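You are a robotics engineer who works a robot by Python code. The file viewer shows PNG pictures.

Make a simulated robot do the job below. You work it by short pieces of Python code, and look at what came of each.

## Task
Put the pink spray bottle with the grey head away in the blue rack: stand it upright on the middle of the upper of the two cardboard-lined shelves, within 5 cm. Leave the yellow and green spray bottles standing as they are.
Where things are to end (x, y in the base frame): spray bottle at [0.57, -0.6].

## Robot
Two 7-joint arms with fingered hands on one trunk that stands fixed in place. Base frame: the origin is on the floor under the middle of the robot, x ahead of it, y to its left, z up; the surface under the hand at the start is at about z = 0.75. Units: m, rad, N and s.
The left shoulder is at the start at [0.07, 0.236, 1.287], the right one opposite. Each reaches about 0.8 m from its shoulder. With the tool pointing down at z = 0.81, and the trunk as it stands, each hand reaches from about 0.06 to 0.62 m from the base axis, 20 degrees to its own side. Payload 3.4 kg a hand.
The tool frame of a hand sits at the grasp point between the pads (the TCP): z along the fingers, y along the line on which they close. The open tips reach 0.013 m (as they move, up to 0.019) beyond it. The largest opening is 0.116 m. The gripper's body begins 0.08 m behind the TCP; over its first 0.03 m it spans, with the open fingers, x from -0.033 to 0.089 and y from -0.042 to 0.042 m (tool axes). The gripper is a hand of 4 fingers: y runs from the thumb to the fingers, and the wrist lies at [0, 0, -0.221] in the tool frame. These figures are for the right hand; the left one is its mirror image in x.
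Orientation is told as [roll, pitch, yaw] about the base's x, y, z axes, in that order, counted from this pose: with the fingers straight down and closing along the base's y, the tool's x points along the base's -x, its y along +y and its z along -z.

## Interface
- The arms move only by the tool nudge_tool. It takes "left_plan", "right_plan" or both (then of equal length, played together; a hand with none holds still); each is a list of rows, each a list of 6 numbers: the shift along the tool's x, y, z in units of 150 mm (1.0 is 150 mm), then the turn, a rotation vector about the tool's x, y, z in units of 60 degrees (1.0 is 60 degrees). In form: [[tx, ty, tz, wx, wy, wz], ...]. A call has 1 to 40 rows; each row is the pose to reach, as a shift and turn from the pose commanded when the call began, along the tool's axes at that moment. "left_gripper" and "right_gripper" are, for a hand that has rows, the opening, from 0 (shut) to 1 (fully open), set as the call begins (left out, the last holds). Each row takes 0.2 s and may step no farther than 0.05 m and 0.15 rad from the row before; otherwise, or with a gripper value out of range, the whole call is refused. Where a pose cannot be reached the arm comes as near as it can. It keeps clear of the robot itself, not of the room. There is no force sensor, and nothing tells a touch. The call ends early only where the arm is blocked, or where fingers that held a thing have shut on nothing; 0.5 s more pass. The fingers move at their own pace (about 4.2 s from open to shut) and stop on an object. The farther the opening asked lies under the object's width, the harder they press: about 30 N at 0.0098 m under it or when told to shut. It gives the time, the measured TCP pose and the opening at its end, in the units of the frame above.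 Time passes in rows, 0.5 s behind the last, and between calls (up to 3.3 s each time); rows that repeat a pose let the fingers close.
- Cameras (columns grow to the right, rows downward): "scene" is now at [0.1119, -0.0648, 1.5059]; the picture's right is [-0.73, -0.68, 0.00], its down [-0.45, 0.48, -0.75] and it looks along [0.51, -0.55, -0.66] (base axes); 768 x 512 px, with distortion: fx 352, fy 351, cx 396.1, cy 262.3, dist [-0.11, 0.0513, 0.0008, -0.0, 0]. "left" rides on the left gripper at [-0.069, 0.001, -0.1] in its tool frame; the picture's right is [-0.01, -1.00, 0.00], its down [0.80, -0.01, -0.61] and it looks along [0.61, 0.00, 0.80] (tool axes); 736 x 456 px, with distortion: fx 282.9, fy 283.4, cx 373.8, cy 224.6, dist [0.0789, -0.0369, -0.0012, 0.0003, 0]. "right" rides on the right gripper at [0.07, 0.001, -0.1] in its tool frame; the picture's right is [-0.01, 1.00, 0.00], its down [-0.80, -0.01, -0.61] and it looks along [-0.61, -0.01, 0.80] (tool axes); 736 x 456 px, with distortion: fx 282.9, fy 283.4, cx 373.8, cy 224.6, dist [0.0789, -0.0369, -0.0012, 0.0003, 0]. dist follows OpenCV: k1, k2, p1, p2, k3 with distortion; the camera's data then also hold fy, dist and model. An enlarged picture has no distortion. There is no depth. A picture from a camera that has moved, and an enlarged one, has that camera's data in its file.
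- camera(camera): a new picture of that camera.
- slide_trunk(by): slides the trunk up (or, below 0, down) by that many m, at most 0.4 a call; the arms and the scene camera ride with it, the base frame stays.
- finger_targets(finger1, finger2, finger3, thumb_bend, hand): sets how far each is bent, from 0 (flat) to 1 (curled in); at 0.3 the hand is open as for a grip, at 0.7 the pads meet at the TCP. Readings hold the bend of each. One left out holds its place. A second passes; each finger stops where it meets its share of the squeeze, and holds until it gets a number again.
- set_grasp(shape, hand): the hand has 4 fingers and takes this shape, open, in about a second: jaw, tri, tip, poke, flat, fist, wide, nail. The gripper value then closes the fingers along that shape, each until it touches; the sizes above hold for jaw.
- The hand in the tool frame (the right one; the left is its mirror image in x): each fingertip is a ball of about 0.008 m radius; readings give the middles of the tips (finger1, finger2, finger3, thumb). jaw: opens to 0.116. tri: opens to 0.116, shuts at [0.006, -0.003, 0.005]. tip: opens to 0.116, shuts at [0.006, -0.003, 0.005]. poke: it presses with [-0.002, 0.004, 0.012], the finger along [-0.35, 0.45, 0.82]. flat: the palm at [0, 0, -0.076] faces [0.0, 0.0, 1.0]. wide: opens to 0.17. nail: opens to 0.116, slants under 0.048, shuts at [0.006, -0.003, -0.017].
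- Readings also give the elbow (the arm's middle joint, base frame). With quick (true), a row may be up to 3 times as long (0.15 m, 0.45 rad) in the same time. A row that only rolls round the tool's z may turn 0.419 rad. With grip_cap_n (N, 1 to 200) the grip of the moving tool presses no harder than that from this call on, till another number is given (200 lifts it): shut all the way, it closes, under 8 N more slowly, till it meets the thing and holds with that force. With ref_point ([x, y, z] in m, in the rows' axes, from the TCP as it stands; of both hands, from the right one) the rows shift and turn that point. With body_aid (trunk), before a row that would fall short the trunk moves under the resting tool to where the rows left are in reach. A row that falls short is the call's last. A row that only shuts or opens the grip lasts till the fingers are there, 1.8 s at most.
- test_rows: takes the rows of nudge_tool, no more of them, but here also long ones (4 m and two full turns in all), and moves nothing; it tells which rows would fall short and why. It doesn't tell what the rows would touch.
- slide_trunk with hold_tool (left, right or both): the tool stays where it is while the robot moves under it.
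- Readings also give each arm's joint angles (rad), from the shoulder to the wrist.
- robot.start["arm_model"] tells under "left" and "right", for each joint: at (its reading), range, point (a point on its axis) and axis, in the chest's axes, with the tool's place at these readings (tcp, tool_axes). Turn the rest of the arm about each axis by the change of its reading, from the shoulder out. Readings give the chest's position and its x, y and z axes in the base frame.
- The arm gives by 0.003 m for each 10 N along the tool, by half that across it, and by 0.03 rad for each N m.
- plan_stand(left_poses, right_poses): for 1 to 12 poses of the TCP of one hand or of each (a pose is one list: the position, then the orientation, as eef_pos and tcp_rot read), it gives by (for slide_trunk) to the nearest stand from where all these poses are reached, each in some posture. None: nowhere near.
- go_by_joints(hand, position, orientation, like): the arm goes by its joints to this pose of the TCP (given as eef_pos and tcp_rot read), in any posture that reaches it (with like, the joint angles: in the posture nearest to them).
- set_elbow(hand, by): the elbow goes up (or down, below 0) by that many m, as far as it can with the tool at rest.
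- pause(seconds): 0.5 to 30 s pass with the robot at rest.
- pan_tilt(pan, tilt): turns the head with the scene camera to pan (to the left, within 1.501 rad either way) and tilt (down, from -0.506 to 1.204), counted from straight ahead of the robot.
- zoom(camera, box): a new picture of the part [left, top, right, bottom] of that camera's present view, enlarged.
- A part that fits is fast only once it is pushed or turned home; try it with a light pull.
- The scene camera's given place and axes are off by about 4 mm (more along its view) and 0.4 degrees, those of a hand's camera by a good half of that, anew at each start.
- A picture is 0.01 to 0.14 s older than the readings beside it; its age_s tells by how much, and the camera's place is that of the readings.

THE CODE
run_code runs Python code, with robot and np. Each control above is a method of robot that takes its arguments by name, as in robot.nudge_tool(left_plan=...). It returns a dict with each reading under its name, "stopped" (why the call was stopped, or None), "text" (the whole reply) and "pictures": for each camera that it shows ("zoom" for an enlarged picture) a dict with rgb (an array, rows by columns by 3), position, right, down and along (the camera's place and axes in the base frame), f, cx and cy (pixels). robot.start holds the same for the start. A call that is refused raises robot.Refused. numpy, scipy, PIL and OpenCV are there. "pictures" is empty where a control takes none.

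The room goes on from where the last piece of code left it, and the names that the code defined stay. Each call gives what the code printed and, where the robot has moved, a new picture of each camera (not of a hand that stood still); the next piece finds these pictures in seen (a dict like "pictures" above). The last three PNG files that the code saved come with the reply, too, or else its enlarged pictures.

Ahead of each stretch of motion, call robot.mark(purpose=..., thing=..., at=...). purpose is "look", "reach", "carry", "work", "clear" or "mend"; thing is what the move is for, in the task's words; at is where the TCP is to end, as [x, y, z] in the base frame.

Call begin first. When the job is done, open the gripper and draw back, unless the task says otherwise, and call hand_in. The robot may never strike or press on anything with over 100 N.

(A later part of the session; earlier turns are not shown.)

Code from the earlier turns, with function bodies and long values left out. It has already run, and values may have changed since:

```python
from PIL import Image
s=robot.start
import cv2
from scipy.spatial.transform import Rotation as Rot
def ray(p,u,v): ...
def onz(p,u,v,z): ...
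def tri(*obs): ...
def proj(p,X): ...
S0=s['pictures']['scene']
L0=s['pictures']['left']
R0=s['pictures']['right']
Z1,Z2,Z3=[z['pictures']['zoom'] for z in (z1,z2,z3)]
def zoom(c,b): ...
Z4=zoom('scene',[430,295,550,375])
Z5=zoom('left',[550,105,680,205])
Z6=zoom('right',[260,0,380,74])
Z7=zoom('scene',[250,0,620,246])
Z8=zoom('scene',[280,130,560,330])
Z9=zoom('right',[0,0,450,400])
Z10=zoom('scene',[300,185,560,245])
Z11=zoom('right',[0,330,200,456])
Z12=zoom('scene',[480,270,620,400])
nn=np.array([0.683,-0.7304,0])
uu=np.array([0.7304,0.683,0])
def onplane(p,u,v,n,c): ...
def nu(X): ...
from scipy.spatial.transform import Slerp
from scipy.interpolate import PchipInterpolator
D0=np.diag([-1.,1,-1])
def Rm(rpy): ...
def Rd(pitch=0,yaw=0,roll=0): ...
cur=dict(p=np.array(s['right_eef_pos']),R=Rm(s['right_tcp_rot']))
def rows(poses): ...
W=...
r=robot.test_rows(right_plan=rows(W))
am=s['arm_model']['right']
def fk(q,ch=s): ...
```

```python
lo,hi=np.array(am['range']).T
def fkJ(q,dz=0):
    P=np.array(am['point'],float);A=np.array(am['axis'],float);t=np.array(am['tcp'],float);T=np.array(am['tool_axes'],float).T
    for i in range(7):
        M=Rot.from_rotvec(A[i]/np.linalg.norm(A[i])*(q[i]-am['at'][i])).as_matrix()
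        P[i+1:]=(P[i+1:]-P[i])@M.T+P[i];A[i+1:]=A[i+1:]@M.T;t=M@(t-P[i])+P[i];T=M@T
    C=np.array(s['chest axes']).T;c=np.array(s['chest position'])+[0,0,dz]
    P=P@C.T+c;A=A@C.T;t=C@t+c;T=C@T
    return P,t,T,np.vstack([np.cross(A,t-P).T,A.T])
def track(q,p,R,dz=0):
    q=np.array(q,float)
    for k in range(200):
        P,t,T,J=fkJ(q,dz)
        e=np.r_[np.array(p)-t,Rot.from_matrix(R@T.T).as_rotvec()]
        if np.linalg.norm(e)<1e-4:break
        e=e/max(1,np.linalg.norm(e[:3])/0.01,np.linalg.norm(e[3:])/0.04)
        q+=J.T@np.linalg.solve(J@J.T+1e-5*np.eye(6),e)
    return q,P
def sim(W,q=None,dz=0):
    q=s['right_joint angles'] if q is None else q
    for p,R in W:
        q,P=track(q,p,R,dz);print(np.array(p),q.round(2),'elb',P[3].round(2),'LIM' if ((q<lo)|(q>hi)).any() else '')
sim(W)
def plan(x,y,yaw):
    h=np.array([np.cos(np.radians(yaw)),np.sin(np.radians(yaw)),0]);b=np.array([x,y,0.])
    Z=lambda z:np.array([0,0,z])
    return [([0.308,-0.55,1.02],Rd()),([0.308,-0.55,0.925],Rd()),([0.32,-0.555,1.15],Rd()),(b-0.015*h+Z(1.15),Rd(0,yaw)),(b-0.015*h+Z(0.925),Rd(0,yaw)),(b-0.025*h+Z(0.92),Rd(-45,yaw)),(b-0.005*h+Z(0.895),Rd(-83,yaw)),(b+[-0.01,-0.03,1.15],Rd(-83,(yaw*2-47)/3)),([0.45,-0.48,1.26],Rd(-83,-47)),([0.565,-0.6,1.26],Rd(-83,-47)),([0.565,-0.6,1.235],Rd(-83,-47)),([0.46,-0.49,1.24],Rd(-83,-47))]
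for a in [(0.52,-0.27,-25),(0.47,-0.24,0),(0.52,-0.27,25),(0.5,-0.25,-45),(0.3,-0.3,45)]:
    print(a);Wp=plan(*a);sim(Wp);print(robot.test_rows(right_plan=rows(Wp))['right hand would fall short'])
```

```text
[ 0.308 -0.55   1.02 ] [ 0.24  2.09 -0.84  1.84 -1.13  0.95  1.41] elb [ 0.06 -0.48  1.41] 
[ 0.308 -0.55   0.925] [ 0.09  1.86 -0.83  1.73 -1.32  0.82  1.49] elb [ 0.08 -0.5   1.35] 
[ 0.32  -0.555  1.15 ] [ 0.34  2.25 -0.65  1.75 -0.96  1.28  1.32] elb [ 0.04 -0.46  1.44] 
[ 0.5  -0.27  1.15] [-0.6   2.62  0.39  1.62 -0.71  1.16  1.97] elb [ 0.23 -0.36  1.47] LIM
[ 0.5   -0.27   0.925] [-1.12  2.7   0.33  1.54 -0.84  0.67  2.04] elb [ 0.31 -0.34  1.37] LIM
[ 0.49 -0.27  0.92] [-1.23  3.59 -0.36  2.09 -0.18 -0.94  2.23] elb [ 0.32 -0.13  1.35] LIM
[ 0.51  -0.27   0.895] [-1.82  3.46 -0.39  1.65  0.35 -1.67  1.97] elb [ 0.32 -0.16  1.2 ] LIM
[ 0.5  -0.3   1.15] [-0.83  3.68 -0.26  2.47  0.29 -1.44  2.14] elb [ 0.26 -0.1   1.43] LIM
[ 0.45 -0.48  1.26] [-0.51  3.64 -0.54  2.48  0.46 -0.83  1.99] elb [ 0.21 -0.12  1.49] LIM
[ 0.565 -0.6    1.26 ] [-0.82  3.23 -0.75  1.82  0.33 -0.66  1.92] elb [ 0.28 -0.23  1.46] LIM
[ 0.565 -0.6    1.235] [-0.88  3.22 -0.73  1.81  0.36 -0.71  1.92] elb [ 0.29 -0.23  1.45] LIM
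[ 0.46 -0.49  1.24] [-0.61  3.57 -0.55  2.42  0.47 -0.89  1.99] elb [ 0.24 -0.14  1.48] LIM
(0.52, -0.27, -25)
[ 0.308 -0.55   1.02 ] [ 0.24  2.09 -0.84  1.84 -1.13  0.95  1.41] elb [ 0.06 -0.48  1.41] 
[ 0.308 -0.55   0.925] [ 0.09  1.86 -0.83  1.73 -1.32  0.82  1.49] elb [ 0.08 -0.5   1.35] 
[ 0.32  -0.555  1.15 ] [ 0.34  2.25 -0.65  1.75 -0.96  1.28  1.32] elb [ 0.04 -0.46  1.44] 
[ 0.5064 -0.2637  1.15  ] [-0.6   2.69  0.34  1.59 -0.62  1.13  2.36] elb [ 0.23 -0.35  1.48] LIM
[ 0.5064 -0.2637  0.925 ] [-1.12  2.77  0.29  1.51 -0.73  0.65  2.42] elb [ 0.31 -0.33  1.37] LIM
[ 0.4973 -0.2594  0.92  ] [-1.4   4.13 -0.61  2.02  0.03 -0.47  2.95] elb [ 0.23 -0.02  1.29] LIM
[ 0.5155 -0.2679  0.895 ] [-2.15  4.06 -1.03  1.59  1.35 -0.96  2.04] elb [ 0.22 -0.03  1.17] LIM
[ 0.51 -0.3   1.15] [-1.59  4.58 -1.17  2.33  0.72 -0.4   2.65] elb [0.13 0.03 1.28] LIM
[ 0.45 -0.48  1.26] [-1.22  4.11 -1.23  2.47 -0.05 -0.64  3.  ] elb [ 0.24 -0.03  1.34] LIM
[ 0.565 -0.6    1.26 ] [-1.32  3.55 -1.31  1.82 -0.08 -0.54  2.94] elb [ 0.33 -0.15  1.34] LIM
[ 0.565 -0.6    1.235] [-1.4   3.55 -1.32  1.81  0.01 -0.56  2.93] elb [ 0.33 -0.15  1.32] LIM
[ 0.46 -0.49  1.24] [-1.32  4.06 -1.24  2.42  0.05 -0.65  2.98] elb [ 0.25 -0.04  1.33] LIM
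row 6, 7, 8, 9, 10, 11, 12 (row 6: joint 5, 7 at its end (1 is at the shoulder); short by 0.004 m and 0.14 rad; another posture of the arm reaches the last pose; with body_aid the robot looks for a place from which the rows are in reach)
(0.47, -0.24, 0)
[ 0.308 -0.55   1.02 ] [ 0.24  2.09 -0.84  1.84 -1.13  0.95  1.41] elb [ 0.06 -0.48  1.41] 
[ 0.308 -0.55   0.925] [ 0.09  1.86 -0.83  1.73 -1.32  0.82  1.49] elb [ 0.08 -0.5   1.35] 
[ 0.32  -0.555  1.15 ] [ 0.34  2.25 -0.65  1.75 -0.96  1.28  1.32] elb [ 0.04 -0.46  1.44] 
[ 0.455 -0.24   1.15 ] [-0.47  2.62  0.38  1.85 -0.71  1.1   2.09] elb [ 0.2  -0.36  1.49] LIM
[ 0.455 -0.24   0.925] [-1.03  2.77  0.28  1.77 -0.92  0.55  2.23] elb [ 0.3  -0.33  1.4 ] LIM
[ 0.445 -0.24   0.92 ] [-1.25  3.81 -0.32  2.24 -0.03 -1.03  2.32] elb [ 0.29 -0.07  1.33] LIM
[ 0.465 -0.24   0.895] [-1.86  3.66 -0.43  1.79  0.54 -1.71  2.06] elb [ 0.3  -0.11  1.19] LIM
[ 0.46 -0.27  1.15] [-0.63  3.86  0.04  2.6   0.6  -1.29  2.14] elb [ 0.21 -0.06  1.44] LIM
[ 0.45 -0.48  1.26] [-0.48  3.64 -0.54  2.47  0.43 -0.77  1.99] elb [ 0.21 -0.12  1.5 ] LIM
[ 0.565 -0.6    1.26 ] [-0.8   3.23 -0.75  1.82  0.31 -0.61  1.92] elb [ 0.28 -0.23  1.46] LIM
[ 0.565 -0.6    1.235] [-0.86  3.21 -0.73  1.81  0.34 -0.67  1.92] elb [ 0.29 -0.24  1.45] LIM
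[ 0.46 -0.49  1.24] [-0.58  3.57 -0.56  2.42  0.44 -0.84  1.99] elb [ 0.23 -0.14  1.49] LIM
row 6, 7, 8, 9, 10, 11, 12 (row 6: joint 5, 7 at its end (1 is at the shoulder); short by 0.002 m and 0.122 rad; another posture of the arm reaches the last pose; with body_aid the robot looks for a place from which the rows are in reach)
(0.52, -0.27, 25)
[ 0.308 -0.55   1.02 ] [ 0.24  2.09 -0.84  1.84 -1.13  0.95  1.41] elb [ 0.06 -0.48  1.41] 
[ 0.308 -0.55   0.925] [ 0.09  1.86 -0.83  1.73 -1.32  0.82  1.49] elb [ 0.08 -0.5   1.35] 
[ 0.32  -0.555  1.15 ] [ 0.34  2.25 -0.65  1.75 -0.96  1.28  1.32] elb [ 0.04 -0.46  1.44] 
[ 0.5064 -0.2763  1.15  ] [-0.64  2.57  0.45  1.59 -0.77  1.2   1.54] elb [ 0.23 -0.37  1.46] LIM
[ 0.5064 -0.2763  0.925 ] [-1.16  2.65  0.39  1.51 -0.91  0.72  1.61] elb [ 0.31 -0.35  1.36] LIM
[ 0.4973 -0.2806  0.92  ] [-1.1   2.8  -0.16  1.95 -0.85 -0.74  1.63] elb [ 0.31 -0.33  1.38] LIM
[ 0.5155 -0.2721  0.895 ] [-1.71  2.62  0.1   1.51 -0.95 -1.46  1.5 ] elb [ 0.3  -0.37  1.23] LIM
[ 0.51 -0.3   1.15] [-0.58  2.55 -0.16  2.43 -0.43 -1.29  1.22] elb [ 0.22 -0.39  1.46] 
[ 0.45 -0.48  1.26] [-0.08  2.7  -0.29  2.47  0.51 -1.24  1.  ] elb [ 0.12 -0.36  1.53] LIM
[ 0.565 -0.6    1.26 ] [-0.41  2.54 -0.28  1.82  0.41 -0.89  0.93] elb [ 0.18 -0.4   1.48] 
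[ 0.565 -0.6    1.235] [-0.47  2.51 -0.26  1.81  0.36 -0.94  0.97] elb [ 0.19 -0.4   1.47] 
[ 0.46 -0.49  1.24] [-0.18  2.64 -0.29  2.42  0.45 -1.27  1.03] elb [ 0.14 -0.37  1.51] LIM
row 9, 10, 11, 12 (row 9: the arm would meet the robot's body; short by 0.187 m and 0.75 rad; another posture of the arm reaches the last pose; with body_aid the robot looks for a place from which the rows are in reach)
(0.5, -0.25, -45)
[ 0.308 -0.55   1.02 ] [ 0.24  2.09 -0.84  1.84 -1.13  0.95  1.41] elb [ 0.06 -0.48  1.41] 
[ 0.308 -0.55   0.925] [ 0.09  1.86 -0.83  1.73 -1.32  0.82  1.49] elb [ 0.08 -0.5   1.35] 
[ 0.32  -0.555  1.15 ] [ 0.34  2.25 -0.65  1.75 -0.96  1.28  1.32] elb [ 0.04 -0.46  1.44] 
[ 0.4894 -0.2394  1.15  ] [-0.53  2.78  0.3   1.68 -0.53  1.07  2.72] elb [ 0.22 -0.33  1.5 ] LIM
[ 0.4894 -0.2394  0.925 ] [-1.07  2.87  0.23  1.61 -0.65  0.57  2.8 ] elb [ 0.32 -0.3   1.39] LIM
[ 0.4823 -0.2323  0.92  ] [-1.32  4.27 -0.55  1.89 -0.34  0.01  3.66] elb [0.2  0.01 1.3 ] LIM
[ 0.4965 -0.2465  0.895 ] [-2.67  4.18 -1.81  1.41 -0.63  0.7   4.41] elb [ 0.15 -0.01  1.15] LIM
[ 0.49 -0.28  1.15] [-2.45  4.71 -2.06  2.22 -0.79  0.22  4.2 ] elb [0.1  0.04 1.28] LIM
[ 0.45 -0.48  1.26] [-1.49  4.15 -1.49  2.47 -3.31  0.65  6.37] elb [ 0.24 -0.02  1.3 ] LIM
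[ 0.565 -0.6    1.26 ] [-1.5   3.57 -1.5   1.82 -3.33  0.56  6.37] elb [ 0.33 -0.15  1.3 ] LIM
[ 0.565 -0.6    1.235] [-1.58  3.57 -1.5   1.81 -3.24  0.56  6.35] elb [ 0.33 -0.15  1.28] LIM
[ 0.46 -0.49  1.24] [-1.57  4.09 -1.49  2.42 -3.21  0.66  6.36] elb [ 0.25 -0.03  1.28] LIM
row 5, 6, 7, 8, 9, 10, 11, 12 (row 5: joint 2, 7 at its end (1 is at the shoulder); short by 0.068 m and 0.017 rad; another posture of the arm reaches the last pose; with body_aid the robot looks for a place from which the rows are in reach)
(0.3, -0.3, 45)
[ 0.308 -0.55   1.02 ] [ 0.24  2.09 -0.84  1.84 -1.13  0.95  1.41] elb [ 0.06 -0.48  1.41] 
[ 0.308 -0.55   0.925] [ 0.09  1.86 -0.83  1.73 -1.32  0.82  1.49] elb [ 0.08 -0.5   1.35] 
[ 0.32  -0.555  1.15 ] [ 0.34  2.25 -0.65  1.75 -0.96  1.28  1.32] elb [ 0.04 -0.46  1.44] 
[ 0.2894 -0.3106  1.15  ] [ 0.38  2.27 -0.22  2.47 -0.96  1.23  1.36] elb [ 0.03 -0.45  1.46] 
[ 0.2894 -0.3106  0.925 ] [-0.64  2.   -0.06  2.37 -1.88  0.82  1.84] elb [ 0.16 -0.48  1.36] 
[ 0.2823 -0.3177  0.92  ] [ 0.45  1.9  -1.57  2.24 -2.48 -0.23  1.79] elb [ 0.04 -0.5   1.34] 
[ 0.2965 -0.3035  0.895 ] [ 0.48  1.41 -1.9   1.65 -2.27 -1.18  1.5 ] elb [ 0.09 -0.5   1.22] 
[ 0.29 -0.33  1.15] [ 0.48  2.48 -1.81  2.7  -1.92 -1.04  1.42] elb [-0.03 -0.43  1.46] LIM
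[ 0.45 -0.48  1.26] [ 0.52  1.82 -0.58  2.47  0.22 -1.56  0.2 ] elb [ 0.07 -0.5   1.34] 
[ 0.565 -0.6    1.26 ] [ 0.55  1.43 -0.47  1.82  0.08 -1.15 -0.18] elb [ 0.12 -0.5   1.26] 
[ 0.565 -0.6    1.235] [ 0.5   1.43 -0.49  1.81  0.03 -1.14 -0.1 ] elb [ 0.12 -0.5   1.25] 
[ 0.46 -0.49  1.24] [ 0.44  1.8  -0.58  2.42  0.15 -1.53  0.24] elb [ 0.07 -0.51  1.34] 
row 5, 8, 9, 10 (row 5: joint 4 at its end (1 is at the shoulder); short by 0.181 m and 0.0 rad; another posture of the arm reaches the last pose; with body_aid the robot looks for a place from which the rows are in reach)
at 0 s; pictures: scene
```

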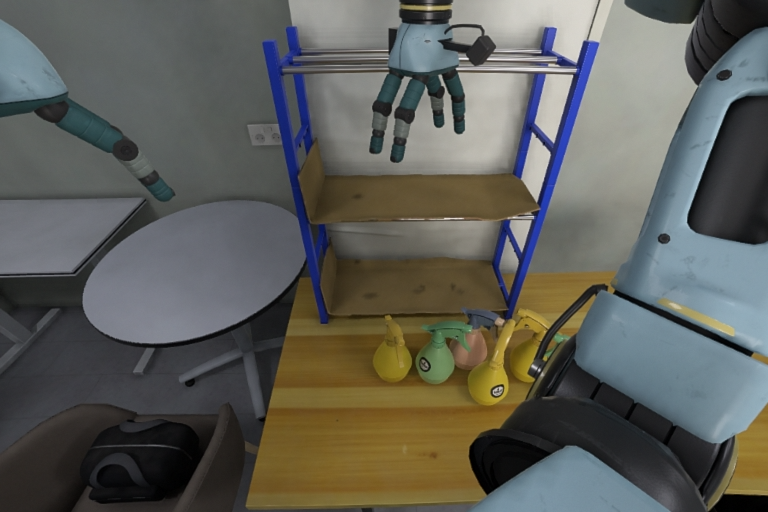

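```python
from scipy.optimize import least_squares
def swivel(P):
    S,E,Wr=P[1],P[3],P[5];a=(Wr-S)/np.linalg.norm(Wr-S)
    d=np.array([0,0,-1.]);d=d-a*(d@a);d/=np.linalg.norm(d);o=np.cross(d,a)
    return np.arctan2((E-S)@o,(E-S)@d)
def iksw(p,R,sw,q0,dz=0):
    def f(q):
        P,t,T,J=fkJ(q,dz)
        return np.r_[(t-p)*5,Rot.from_matrix(R@T.T).as_rotvec(),swivel(P)-sw]
    r=least_squares(f,q0);return r.x,r.cost
print(np.degrees(swivel(fkJ(s['right_joint angles'])[0])))
keys=[('pick',[0.308,-0.55,0.925],Rd()),('down',[0.505,-0.27,0.925],Rd()),('45',[0.495,-0.27,0.92],Rd(-45)),('side',[0.515,-0.27,0.895],Rd(-83)),('pre',[0.47,-0.48,1.26],Rd(-83,-40)),('place',[0.565,-0.6,1.24],Rd(-83,-40))]
for dz in (0,-0.15):
  for n,p,R in keys:
    q=np.array([0.09,1.86,-0.83,1.73,-1.32,0.82,1.49])
    for sw in (110,80,55,30,10):
        q,c=iksw(np.array(p),R,np.radians(sw),q,dz)
        print(dz,n,sw,q.round(2),fkJ(q,dz)[0][3].round(2),'' if c<1e-6 else 'X')
```

```text
131.03627877204164
0 pick 110 [ 1.31  1.77 -1.8   1.73 -1.6   1.09  1.53] [ 0.04 -0.51  1.29] 
0 pick 80 [ 2.4   2.04 -2.52  1.73 -1.94  1.46  1.45] [ 0.01 -0.49  1.19] 
0 pick 55 [ 2.74  2.33 -2.54  1.73 -2.24  1.73  1.29] [ 0.02 -0.45  1.12] 
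0 pick 30 [ 3.01  2.61 -2.44  1.73 -2.61  1.94  1.05] [ 0.06 -0.39  1.06] 
0 pick 10 [ 3.22  2.81 -2.32  1.73 -2.96  2.03  0.79] [ 0.11 -0.35  1.04] 
0 down 110 [-1.54  2.32  1.08  1.52 -1.52  1.11  2.25] [ 0.28 -0.42  1.28] 
0 down 80 [-2.1   2.28  1.88  1.52 -1.91  1.45  2.2 ] [ 0.25 -0.42  1.19] 
0 down 55 [-2.47  2.46  2.44  1.52 -2.24  1.7   2.06] [ 0.23 -0.39  1.13] 
0 down 30 [-2.64  2.73  2.83  1.52 -2.62  1.88  1.84] [ 0.22 -0.34  1.08] 
0 down 10 [-2.69  2.98  3.09  1.52 -2.96  1.96  1.62] [ 0.21 -0.28  1.06] 
0 45 110 [ 1.5   1.13 -2.24  2.08 -3.02  0.84  3.33] [ 0.21 -0.47  1.26] 
0 45 80 [ 0.34  1.14 -0.93  2.08 -2.96  0.9   2.78] [ 0.13 -0.47  1.17] 
0 45 55 [-0.09  0.82 -0.37  2.08 -2.95  0.97  2.34] [ 0.08 -0.43  1.09] 
0 45 30 [-0.21  0.44 -0.11  2.08 -2.98  1.03  1.92] [ 0.05 -0.35  1.04] 
0 45 10 [-0.22  0.13  0.05  2.08 -3.02  1.08  1.6 ] [ 0.04 -0.27  1.02] 
0 side 110 [ 0.84  0.93 -1.95  1.67 -0.97 -1.21  0.83] [ 0.2  -0.44  1.16] 
0 side 80 [ 0.17  0.91 -1.07  1.67 -1.25 -0.88  0.65] [ 0.12 -0.44  1.1 ] 
0 side 55 [-0.18  0.67 -0.54  1.67 -1.5  -0.58  0.56] [ 0.06 -0.39  1.06] 
0 side 30 [-0.31  0.35 -0.19  1.67 -1.9  -0.27  0.65] [ 0.02 -0.33  1.03] 
0 side 10 [-0.34  0.09  0.03  1.67 -3.26 -0.12  1.78] [ 0.01 -0.26  1.02] 
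0 pre 110 [ 0.43  1.95 -0.55  2.44 -2.93  1.34  3.43] [ 0.06 -0.5   1.38] 
0 pre 80 [-0.8   1.33  0.85  2.44 -3.07  1.4   2.96] [ 0.05 -0.51  1.24] 
0 pre 55 [-0.19  0.97  0.39  2.44 -3.2   1.41  2.57] [ 0.07 -0.47  1.14] 
0 pre 30 [ 0.02  0.57  0.35  2.44 -3.32  1.36  2.17] [ 0.1  -0.39  1.06] 
0 pre 10 [ 0.15  0.25  0.38  2.44 -3.4   1.29  1.86] [ 0.14 -0.31  1.03] 
0 place 110 [-0.12  1.83 -0.12  1.84 -3.02  0.93  3.42] [ 0.11 -0.5   1.35] 
0 place 80 [-0.04  1.4   0.1   1.84 -3.08  0.97  2.94] [ 0.1  -0.51  1.24] 
0 place 55 [ 0.11  1.04  0.2   1.84 -3.14  0.98  2.54] [ 0.11 -0.47  1.16] 
0 place 30 [ 0.26  0.69  0.33  1.84 -3.2   0.97  2.14] [ 0.15 -0.42  1.1 ] 
0 place 10 [ 0.39  0.42  0.46  1.84 -3.25  0.95  1.82] [ 0.19 -0.36  1.07] 
-0.15 pick 110 [ 0.78  2.   -1.01  1.85 -1.32  1.32  1.48] [ 0.02 -0.49  1.21] 
-0.15 pick 80 [ 1.96  1.92 -1.83  1.85 -1.67  1.72  1.51] [ 0.01 -0.5   1.1 ] 
-0.15 pick 55 [ 2.73  2.1  -2.28  1.85 -1.98  2.04  1.42] [ 0.04 -0.48  1.02] 
-0.15 pick 30 [ 3.16  2.36 -2.38  1.85 -2.4   2.31  1.19] [ 0.09 -0.44  0.96] 
-0.15 pick 10 [ 3.42  2.57 -2.35  1.85 -2.87  2.44  0.85] [ 0.15 -0.4   0.93] 
-0.15 down 110 [-1.13  2.27  1.01  1.64 -1.3   1.35  2.23] [ 0.25 -0.43  1.21] 
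-0.15 down 80 [-1.77  2.21  1.86  1.64 -1.68  1.71  2.25] [ 0.25 -0.44  1.11] 
-0.15 down 55 [-2.18  2.4   2.46  1.64 -2.02  2.    2.17] [ 0.26 -0.41  1.03] 
-0.15 down 30 [-2.37  2.69  2.85  1.64 -2.45  2.24  1.95] [ 0.26 -0.35  0.98] 
-0.15 down 10 [-2.42  2.96  3.09  1.64 -2.9   2.35  1.66] [ 0.27 -0.28  0.95] 
-0.15 45 110 [-0.76  1.93  0.47  2.35 -2.48  0.88  3.05] [ 0.16 -0.49  1.2 ] 
-0.15 45 80 [ 0.51  1.31 -0.7   2.35 -2.51  1.16  2.62] [ 0.13 -0.49  1.07] 
-0.15 45 55 [ 0.11  0.92 -0.19  2.35 -2.62  1.37  2.28] [ 0.12 -0.45  0.97] 
-0.15 45 30 [ 0.05  0.51 -0.02  2.35 -2.79  1.54  1.93] [ 0.11 -0.37  0.9 ] 
-0.15 45 10 [ 0.06  0.18  0.08  2.35 -2.96  1.62  1.64] [ 0.11 -0.29  0.87] 
-0.15 side 110 [ 1.49  1.21 -2.32  2.2  -0.7  -1.19  0.61] [ 0.18 -0.48  1.11] 
-0.15 side 80 [ 0.06  1.19 -0.76  2.2  -0.79 -0.89  0.23] [ 0.1  -0.48  1.02] 
-0.15 side 55 [-0.31  0.83 -0.27  2.2  -0.74 -0.63 -0.16] [ 0.04 -0.43  0.95] 
-0.15 side 30 [-0.39  0.43 -0.06  2.2  -0.42 -0.42 -0.78] [ 0.   -0.35  0.9 ] 
-0.15 side 10 [-0.39  0.11  0.08  2.2   0.13 -0.37 -1.57] [-0.01 -0.27  0.88] 
-0.15 pre 110 [ 0.51  2.11 -0.13  2.28 -2.39  1.23  3.1 ] [ 0.03 -0.47  1.27] 
-0.15 pre 80 [ 0.98  1.62 -0.42  2.28 -2.58  1.51  2.74] [ 0.08 -0.51  1.16] 
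-0.15 pre 55 [ 0.59  1.2   0.12  2.28 -2.81  1.68  2.4 ] [ 0.15 -0.49  1.07] 
-0.15 pre 30 [ 0.7   0.8   0.17  2.28 -3.08  1.75  2.02] [ 0.21 -0.43  1.01] 
-0.15 pre 10 [ 0.78  0.47  0.24  2.28 -3.31  1.73  1.72] [ 0.26 -0.37  0.99] 
-0.15 place 110 [ 0.05  2.03  0.01  1.74 -2.53  0.86  3.07] [ 0.09 -0.48  1.26] 
-0.15 place 80 [-0.86  1.65  1.22  1.74 -2.66  1.05  2.67] [ 0.11 -0.51  1.16] 
-0.15 place 55 [ 0.73  1.23 -0.12  1.74 -2.82  1.18  2.34] [ 0.15 -0.49  1.09] 
-0.15 place 30 [ 0.73  0.88  0.14  1.74 -3.01  1.25  2.01] [ 0.2  -0.45  1.03] 
-0.15 place 10 [ 0.82  0.61  0.3   1.74 -3.17  1.26  1.75] [ 0.25 -0.4   1.01]
at 0 s; pictures: none, as the robot has not moved
```

```python
def plan(x,y,yaw,py=-20,pit=-83):
    h=np.array([np.cos(np.radians(yaw)),np.sin(np.radians(yaw)),0]);b=np.array([x,y,0.])
    Z=lambda z:np.array([0,0,z])
    return [([0.308,-0.55,1.02],Rd()),([0.308,-0.55,0.925],Rd()),([0.32,-0.555,1.15],Rd()),(b-0.015*h+Z(1.12),Rd(0,yaw)),(b-0.015*h+Z(0.925),Rd(0,yaw)),(b-0.025*h+Z(0.92),Rd(-45,yaw)),(b-0.005*h+Z(0.895),Rd(pit,yaw)),(b+[0.02,-0.03,1.05],Rd(pit,yaw-5)),([0.53,-0.33,1.2],Rd(pit,yaw/3)),([0.52,-0.42,1.265],Rd(pit,0)),([0.565,-0.6,1.26],Rd(pit,py)),([0.565,-0.6,1.235],Rd(pit,py)),(np.array([0.565,-0.6,1.24])-0.15*Rd(-90,py)[:,2],Rd(pit,py))]
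for xy in [(0.48,-0.18),(0.44,-0.17),(0.42,-0.2),(0.5,-0.21)]:
  for yaw in (15,25,35,45):
    Wp=plan(*xy,yaw);r=robot.test_rows(right_plan=rows(Wp));print(xy,yaw,r['text'].split('\n')[0][:170])
```

```text
(0.48, -0.18) 15 right hand would fall short: row 6, 7, 8 (row 6: joint 5 at its end (1 is at the shoulder); short by 0.002 m and 0.07 rad; another posture of the arm reaches the last pos
(0.48, -0.18) 25 every row is in reach
(0.48, -0.18) 35 every row is in reach
(0.48, -0.18) 45 every row is in reach
(0.44, -0.17) 15 right hand would fall short: row 6, 7, 8, 9 (row 6: joint 5 at its end (1 is at the shoulder); short by 0.003 m and 0.14 rad; another posture of the arm reaches the last 
(0.44, -0.17) 25 every row is in reach
(0.44, -0.17) 35 every row is in reach
(0.44, -0.17) 45 every row is in reach
(0.42, -0.2) 15 right hand would fall short: row 6, 7, 8 (row 6: joint 5 at its end (1 is at the shoulder); short by 0.002 m and 0.157 rad; another posture of the arm reaches the last po
(0.42, -0.2) 25 every row is in reach
(0.42, -0.2) 35 every row is in reach
(0.42, -0.2) 45 every row is in reach
(0.5, -0.21) 15 every row is in reach
(0.5, -0.21) 25 every row is in reach
(0.5, -0.21) 35 every row is in reach
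(0.5, -0.21) 45 every row is in reach
at 0 s; pictures: scene
```

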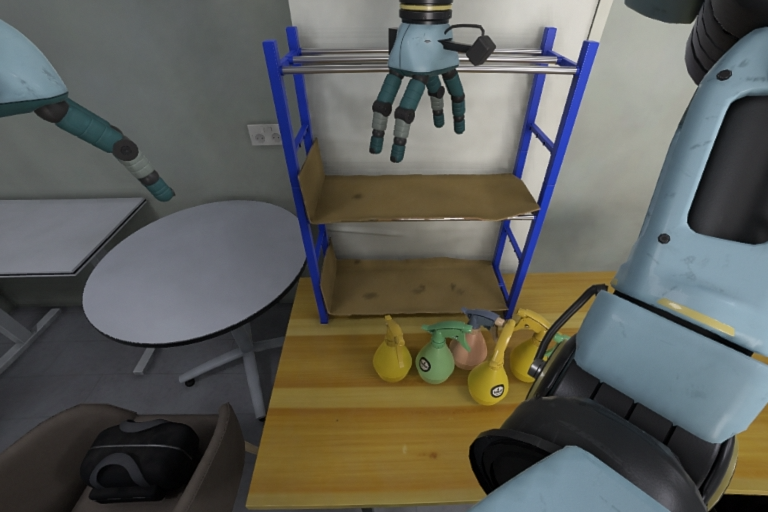

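```python
def rect(p,o,a,b,ra,rb,sc=4000,step=0.01):
    A,B=np.meshgrid(np.arange(ra[0],ra[1],1/sc),np.arange(rb[1],rb[0],-1/sc))
    X=np.array(o)+A.reshape(-1,1)*np.array(a)+B.reshape(-1,1)*np.array(b)
    uv=proj(p,X).reshape(*A.shape,2).astype(np.float32)
    im=cv2.remap(p['rgb'],uv[...,0],uv[...,1],cv2.INTER_CUBIC)
    im=np.clip(im*1.4,0,255).astype(np.uint8);ov=im.copy()
    for x in np.arange(ra[0],ra[1],step):
        c=int(round((x-ra[0])*sc));cv2.line(ov,(c,0),(c,im.shape[0]),(255,255,255),1)
    for z in np.arange(rb[0],rb[1],step):
        c=int(round((rb[1]-z)*sc));cv2.line(ov,(0,c),(im.shape[1],c),(255,255,255),1)
    im=cv2.addWeighted(im,.75,ov,.25,0)
    for x in np.arange(ra[0],ra[1],step*2): cv2.putText(im,'%.2f'%x,(int((x-ra[0])*sc),12),0,.4,(255,255,255))
    for z in np.arange(rb[0],rb[1],step): cv2.putText(im,'%.2f'%z,(0,int((rb[1]-z)*sc)),0,.4,(255,255,255))
    return im
Image.fromarray(np.hstack([rect(Z,[0,-0.541,0],[1,0,0],[0,0,1],(0.24,0.38),(0.84,0.97)) for Z in (Z4,Z5)])).save('rect.png')
```

```text
at 0 s; pictures: rect.png
```

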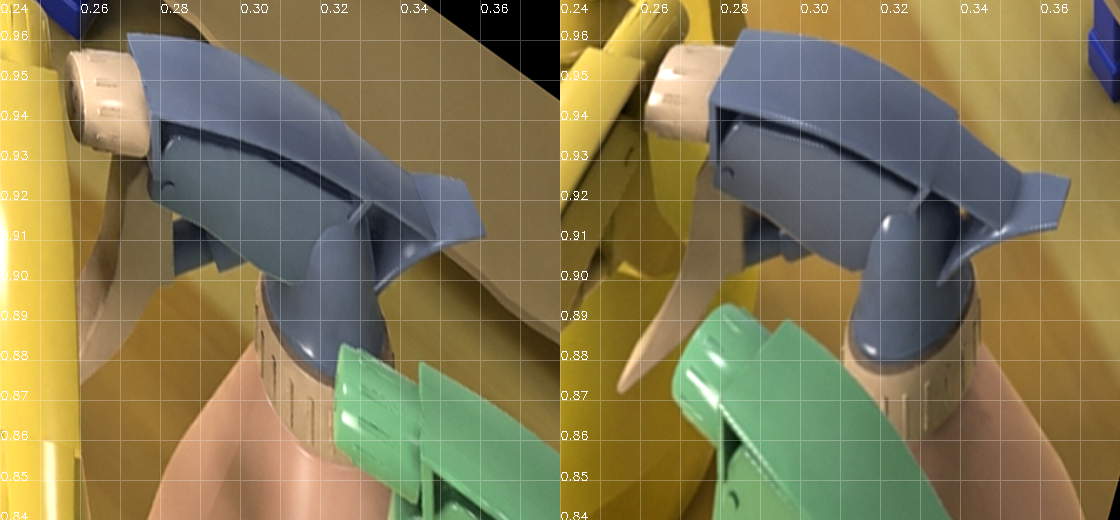

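```python
def path(W,v=0.035,w=0.11,ease=True):
    P=np.array([cur['p']]+[np.array(p,float) for p,R in W]);Rs=Rot.from_matrix([cur['R']]+[R for p,R in W])
    d=np.maximum(np.linalg.norm(np.diff(P,axis=0),axis=1)/v,(Rs[:-1].inv()*Rs[1:]).magnitude()/w)
    t=np.r_[0,np.cumsum(d)];f=PchipInterpolator(t,P);g=Slerp(t,Rs)
    n=int(np.ceil(t[-1]))+(2 if ease else 0)
    sp=np.minimum(1,np.minimum(np.arange(1,n+1),np.arange(n,0,-1))/3) if ease else np.ones(n)
    ts=np.minimum(np.cumsum(sp)/sp.sum()*t[-1],t[-1])
    return [(f(x),g(x).as_matrix()) for x in ts]
def go(poses,**kw):
    global last
    r=robot.nudge_tool(right_plan=rows(poses),**kw);last=r
    print({k:r[k] for k in r if k.startswith('right') or k in('stopped','clock','chest position')})
    pm=np.array(r['right_eef_pos'])
    if r['stopped'] or np.linalg.norm(pm-poses[-1][0])>0.006:
        print('DEVIATION',r['text']);cur['p']=pm;cur['R']=Rm(r['right_tcp_rot'])
    else: cur['p']=np.array(poses[-1][0]);cur['R']=poses[-1][1]
    return r
Rg=Rd(12,-1);pg=np.array([0.307,-0.55,0.925]);pre=pg-0.075*Rg[:,2]
ps=path([(pg-0.16*Rg[:,2]+[0,0.01,0],Rd(10,-1)),(pre,Rg)],v=0.04)
print(len(ps),robot.test_rows(right_plan=rows(ps))['text'])
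robot.mark(purpose='reach',thing='pink spray bottle',at=pg.tolist())
r=go(ps,right_gripper=0.38)
```

```text
12 every row is in reach
right fingertips at the last pose, as now bent (base frame): [[0.302, -0.484, 0.998], [0.34, -0.485, 0.99], [0.338, -0.617, 0.991], [0.3, -0.616, 0.999]]
{'stopped': None, 'clock': 3.8, 'right_eef_pos': [0.3212, -0.5498, 0.9988], 'right_tcp_rot': [0.001, 0.209, -0.015], 'right_width': 0.0442, 'right_shape': 'jaw', 'right_bend': [0.55, 0.55, 0.55, 0.55], 'right_fingertips': [[0.0191, 0.03, 0.0047], [-0.0189, 0.0301, 0.0049], [-0.0186, -0.0301, 0.0055], [0.0191, -0.0296, 0.0053]], 'right_joint angles': [-0.065, 1.895, -0.456, 1.644, -1.255, 1.258, 1.51], 'right_elbow': [0.1037, -0.4984, 1.3635], "right joints allow a turn about the tool's z of": [1.571, -4.538], 'chest position': [0.0036, -0.0014, 1.2873]}
at 4 s; pictures: scene, right
```

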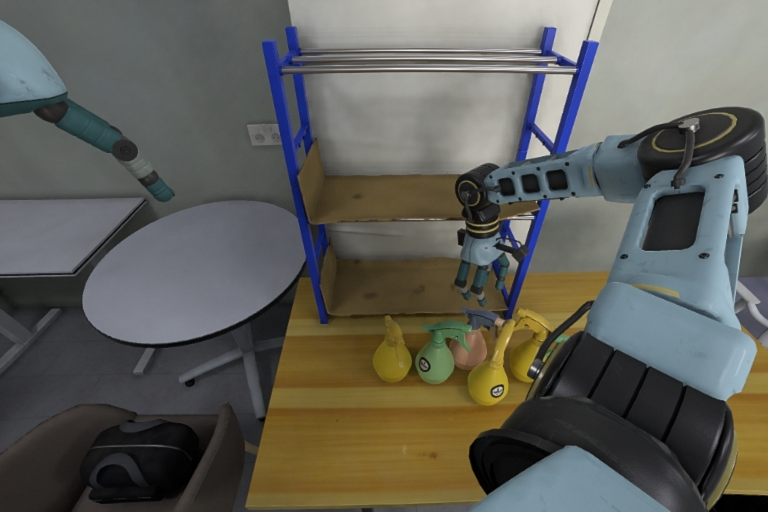

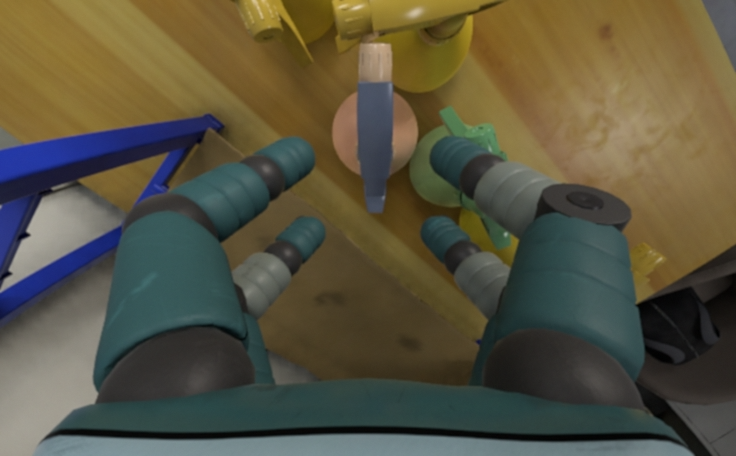

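```python
R1=seen['right'];S1=seen['scene']
print('tail',tri((R1,375.5,212),(Z4,199,81),(Z5,486,84),(Z6,198,121)),onz(R1,375.5,212,0.908))
print('front',tri((R1,375,82),(Z4,424,143),(Z5,436,311)),onz(R1,375,82,0.944))
print('nozzle',onz(R1,375,43,0.947))
Za=zoom('right',[220,0,540,240])
Zb=zoom('scene',[400,210,580,345])
```

```text
tail (array([ 0.3608, -0.5505,  0.9076]), [0.0014, 0.0021, 0.0013, 0.0021]) [ 0.3593 -0.5497  0.908 ]
front (array([ 0.275 , -0.5488,  0.9452]), [0.0038, 0.0017, 0.0026]) [ 0.2712 -0.5483  0.944 ]
nozzle [ 0.255  -0.5479  0.947 ]
at 4 s; pictures: 042_zoom.png, 043_zoom.png
```

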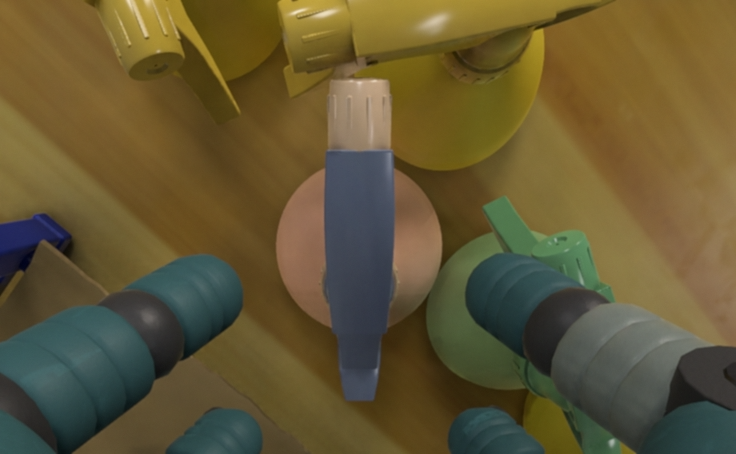

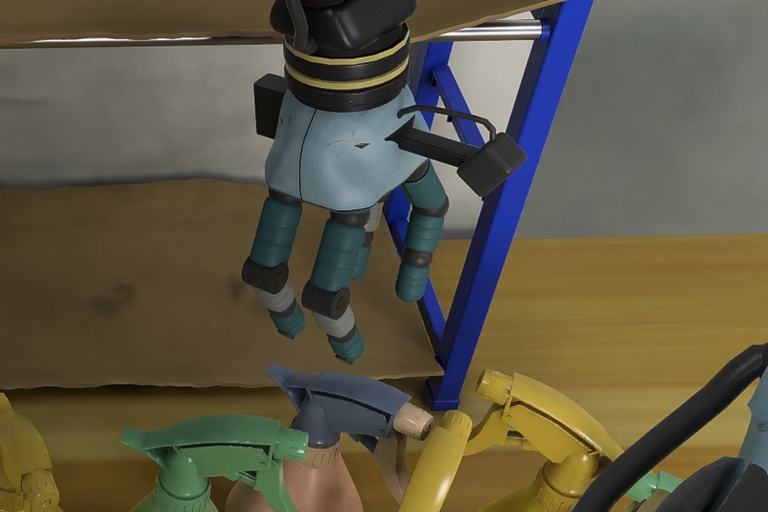

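```python
pm=np.array(last['right_eef_pos']);Rmeas=Rm(last['right_tcp_rot'])
def tool(X): return (Rmeas.T@(np.array(X)-pm)).round(4)
k=tri((R1,586,203),(Zb,341,303));print('knuckle outer face',k,tool(k[0]))
k=tri((R1,449,157),(Zb,349,349));print('tip',k,tool(k[0]))
for uv in [(540,200),(631,213),(575,184),(480,160),(500,162),(533,172)]:
    print(uv,tool(onplane(R1,*uv,Rmeas[:,0],Rmeas[:,0]@pm+0.028)))
print('green nozzle',tri((Za,559,243),(Z4,261,213),(Z5,322,254)))
print('green trig',tri((Za,494,202),(Z4,251,356),(Z5,217,202)))
print('yel2 nozzle',tri((Za,284,36),(Z4,514,162),(Z5,443,358)))
print('yel3 nozzle',tri((Za,156,66),(Z4,552,105),(Z5,518,348)))
print('pink body',[onz(Za,*uv,0.79) for uv in [(276,245),(442,245)]])
print('yel2 side',[onz(Za,*uv,0.943) for uv in [(300,72),(360,62),(450,48)]])
print('hand cam corners',[tool(onplane(Zb,*uv,Rmeas[:,1],Rmeas[:,1]@pm+y)) for uv,y in [((481,197),0.018),((526,158),-0.018),((505,130),-0.018),((458,170),0.018),((254,85),0.015),((256,133),0.015)]])
```

```text
knuckle outer face (array([ 0.3027, -0.4973,  1.0444]), [0.0014, 0.0014]) [ 0.0283  0.0523 -0.0406]
tip (array([ 0.3015, -0.5186,  0.9942]), [0.0017, 0.0017]) [0.0188 0.0309 0.0087]
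(540, 200) [ 0.028   0.0436 -0.0358]
(631, 213) [ 0.028   0.062  -0.0421]
(575, 184) [ 0.028   0.0568 -0.0277]
(480, 160) [ 0.028   0.0355 -0.0106]
(500, 162) [ 0.028   0.0414 -0.0125]
(533, 172) [ 0.028   0.0487 -0.0199]
green nozzle (array([ 0.2999, -0.4904,  0.9411]), [0.0028, 0.0015, 0.002])
green trig (array([ 0.2923, -0.4926,  0.8664]), [0.0019, 0.0018, 0.0009])
yel2 nozzle (array([ 0.2498, -0.5667,  0.942 ]), [0.0049, 0.0027, 0.0035])
yel3 nozzle (array([ 0.2538, -0.6013,  0.9381]), [0.0039, 0.0025, 0.0027])
pink body [array([ 0.3147, -0.5946,  0.79  ]), array([ 0.317 , -0.5024,  0.79  ])]
yel2 side [array([ 0.2528, -0.563 ,  0.943 ]), array([ 0.251 , -0.5475,  0.943 ]), array([ 0.2486, -0.5246,  0.943 ])]
hand cam corners [array([ 0.0805,  0.018 , -0.1038]), array([ 0.0836, -0.018 , -0.1064]), array([ 0.0725, -0.018 , -0.1184]), array([ 0.0687,  0.018 , -0.1145]), array([-0.0473,  0.015 , -0.1264]), array([-0.0479,  0.015 , -0.0975])]
at 4 s; pictures: none, as the robot has not moved
```

```python
pg=np.array([0.3065,-0.5495,0.9245])
ps=path([(pg,Rg)],v=0.018)
r=go(ps,right_gripper=0.30)
Image.fromarray(r['pictures']['right']['rgb']).save('before.png') if 'right' in r['pictures'] else None
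if not r['stopped']:
    r=go([(pg,Rg)],right_gripper=0.0)
Zc=zoom('scene',[420,270,570,380]);Image.fromarray(Zc['rgb']).save('zc.png')
```

```text
{'stopped': None, 'clock': 5.6, 'right_eef_pos': [0.3069, -0.5498, 0.9258], 'right_tcp_rot': [0.001, 0.209, -0.015], 'right_width': 0.0333, 'right_shape': 'jaw', 'right_bend': [0.58, 0.58, 0.58, 0.58], 'right_fingertips': [[0.0191, 0.025, 0.0045], [-0.0189, 0.025, 0.0054], [-0.0186, -0.0248, 0.0048], [0.0194, -0.0251, 0.0047]], 'right_joint angles': [-0.176, 1.74, -0.443, 1.604, -1.398, 1.161, 1.541], 'right_elbow': [0.1012, -0.5089, 1.3166], "right joints allow a turn about the tool's z of": [1.571, -4.538], 'chest position': [0.0036, -0.0016, 1.2873]}
{'stopped': None, 'clock': 7.0, 'right_eef_pos': [0.3065, -0.55, 0.9254], 'right_tcp_rot': [0.001, 0.209, -0.015], 'right_width': 0.0106, 'right_shape': 'jaw', 'right_bend': [0.66, 0.67, 0.67, 0.67], 'right_fingertips': [[0.0188, 0.0141, 0.0045], [-0.0197, 0.0125, 0.0041], [-0.0187, -0.0124, 0.0042], [0.0186, -0.0109, 0.004]], 'right_joint angles': [-0.176, 1.742, -0.447, 1.604, -1.396, 1.157, 1.539], 'right_elbow': [0.1012, -0.5089, 1.3166], "right joints allow a turn about the tool's z of": [1.571, -4.538], 'chest position': [0.0037, -0.0017, 1.2873]}
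at 7 s; pictures: scene, right, zc.png
```

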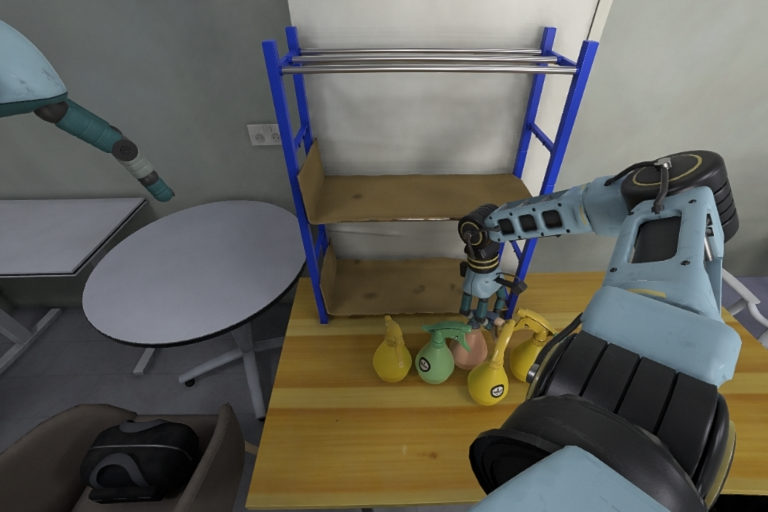

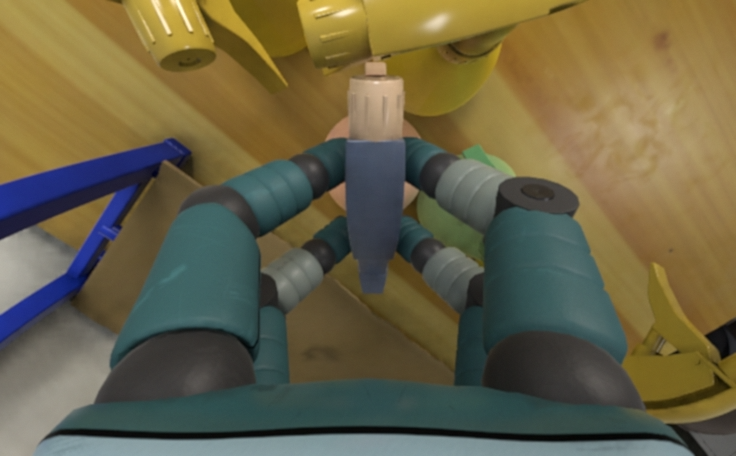

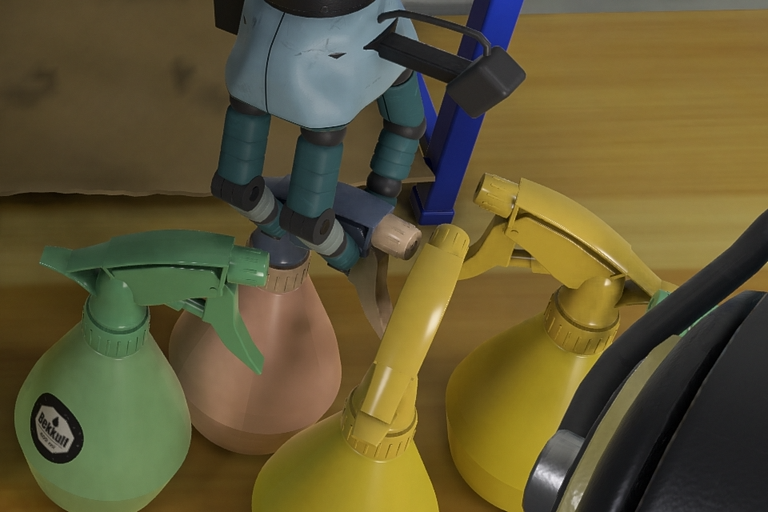

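```python
R2=seen['right']
spot=np.array([0.48,-0.19,0]);yawS=28
robot.mark(purpose='carry',thing='pink spray bottle',at=[0.467,-0.197,0.925])
ps=path([(pg+[0.002,-0.001,0.015],Rg),(pg+[0.010,-0.008,0.055],Rg),(pg+[0.011,-0.009,0.15],Rg),(pg+[0.012,-0.004,0.225],Rg)],v=0.028)
r=go(ps)
Zc=zoom('scene',[390,170,630,400]);Image.fromarray(Zc['rgb']).save('zc.png')
```

```text
{'stopped': None, 'clock': 9.8, 'right_eef_pos': [0.3174, -0.5532, 1.1505], 'right_tcp_rot': [-0.001, 0.209, -0.015], 'right_width': 0.0107, 'right_shape': 'jaw', 'right_bend': [0.66, 0.67, 0.68, 0.67], 'right_fingertips': [[0.0188, 0.0141, 0.0045], [-0.0197, 0.0125, 0.0041], [-0.0187, -0.0124, 0.0042], [0.0186, -0.0109, 0.004]], 'right_joint angles': [0.152, 2.169, -0.456, 1.639, -1.016, 1.51, 1.393], 'right_elbow': [0.0755, -0.4663, 1.4318], "right joints allow a turn about the tool's z of": [1.92, -4.538], 'chest position': [0.0036, -0.0015, 1.2873]}
at 10 s; pictures: scene, right, zc.png
```

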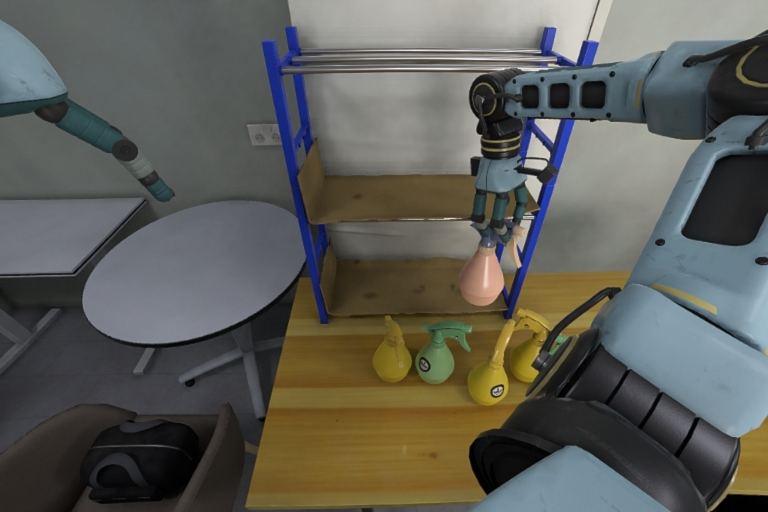

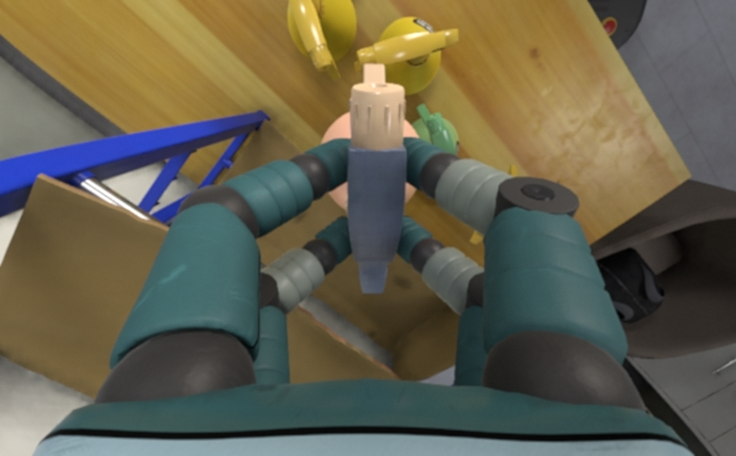

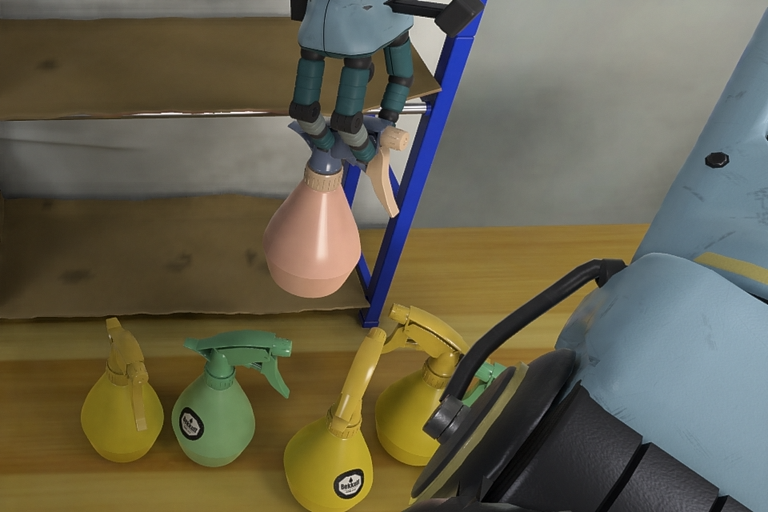

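```python
R3=seen['right']
Zd=zoom('scene',[430,215,570,310])
Ze=zoom('right',[200,50,560,300])
Image.fromarray(np.hstack([cv2.resize(P['rgb'][40:310,300:450],None,fx=3,fy=3,interpolation=cv2.INTER_CUBIC) for P in (dict(rgb=np.array(Image.open('before.png'))) if __import__('os').path.exists('before.png') else R2,R2,R3)])).save('cmp.png')
# expected outline if rigid
im=Zd['rgb'].copy()
dl=np.array([0.3174,-0.5532,1.1505])-np.array([0.3065,-0.55,0.9254])
pts=np.array([onz(Z4,199,81,0.908),onz(Z4,461,183,0.9412),onz(Z4,417,309,0.875),onz(Z4,278,218,0.882),onz(Z4,278,249,0.867),onz(Z4,122,345,0.79),onz(Z4,359,355,0.79),onz(Z4,240,470,0.753)])
for uv in proj(Zd,pts+dl): cv2.circle(im,tuple(int(round(x)) for x in uv),3,(255,0,0),-1)
Image.fromarray(im).save('ov.png');print(pts)
```

```text
[[ 0.3626 -0.5493  0.908 ]
 [ 0.2599 -0.5449  0.9412]
 [ 0.26   -0.5414  0.875 ]
 [ 0.3152 -0.5363  0.882 ]
 [ 0.3122 -0.5358  0.867 ]
 [ 0.355  -0.5122  0.79  ]
 [ 0.2851 -0.5715  0.79  ]
 [ 0.2995 -0.5205  0.753 ]]
at 10 s; pictures: cmp.png, ov.png
```

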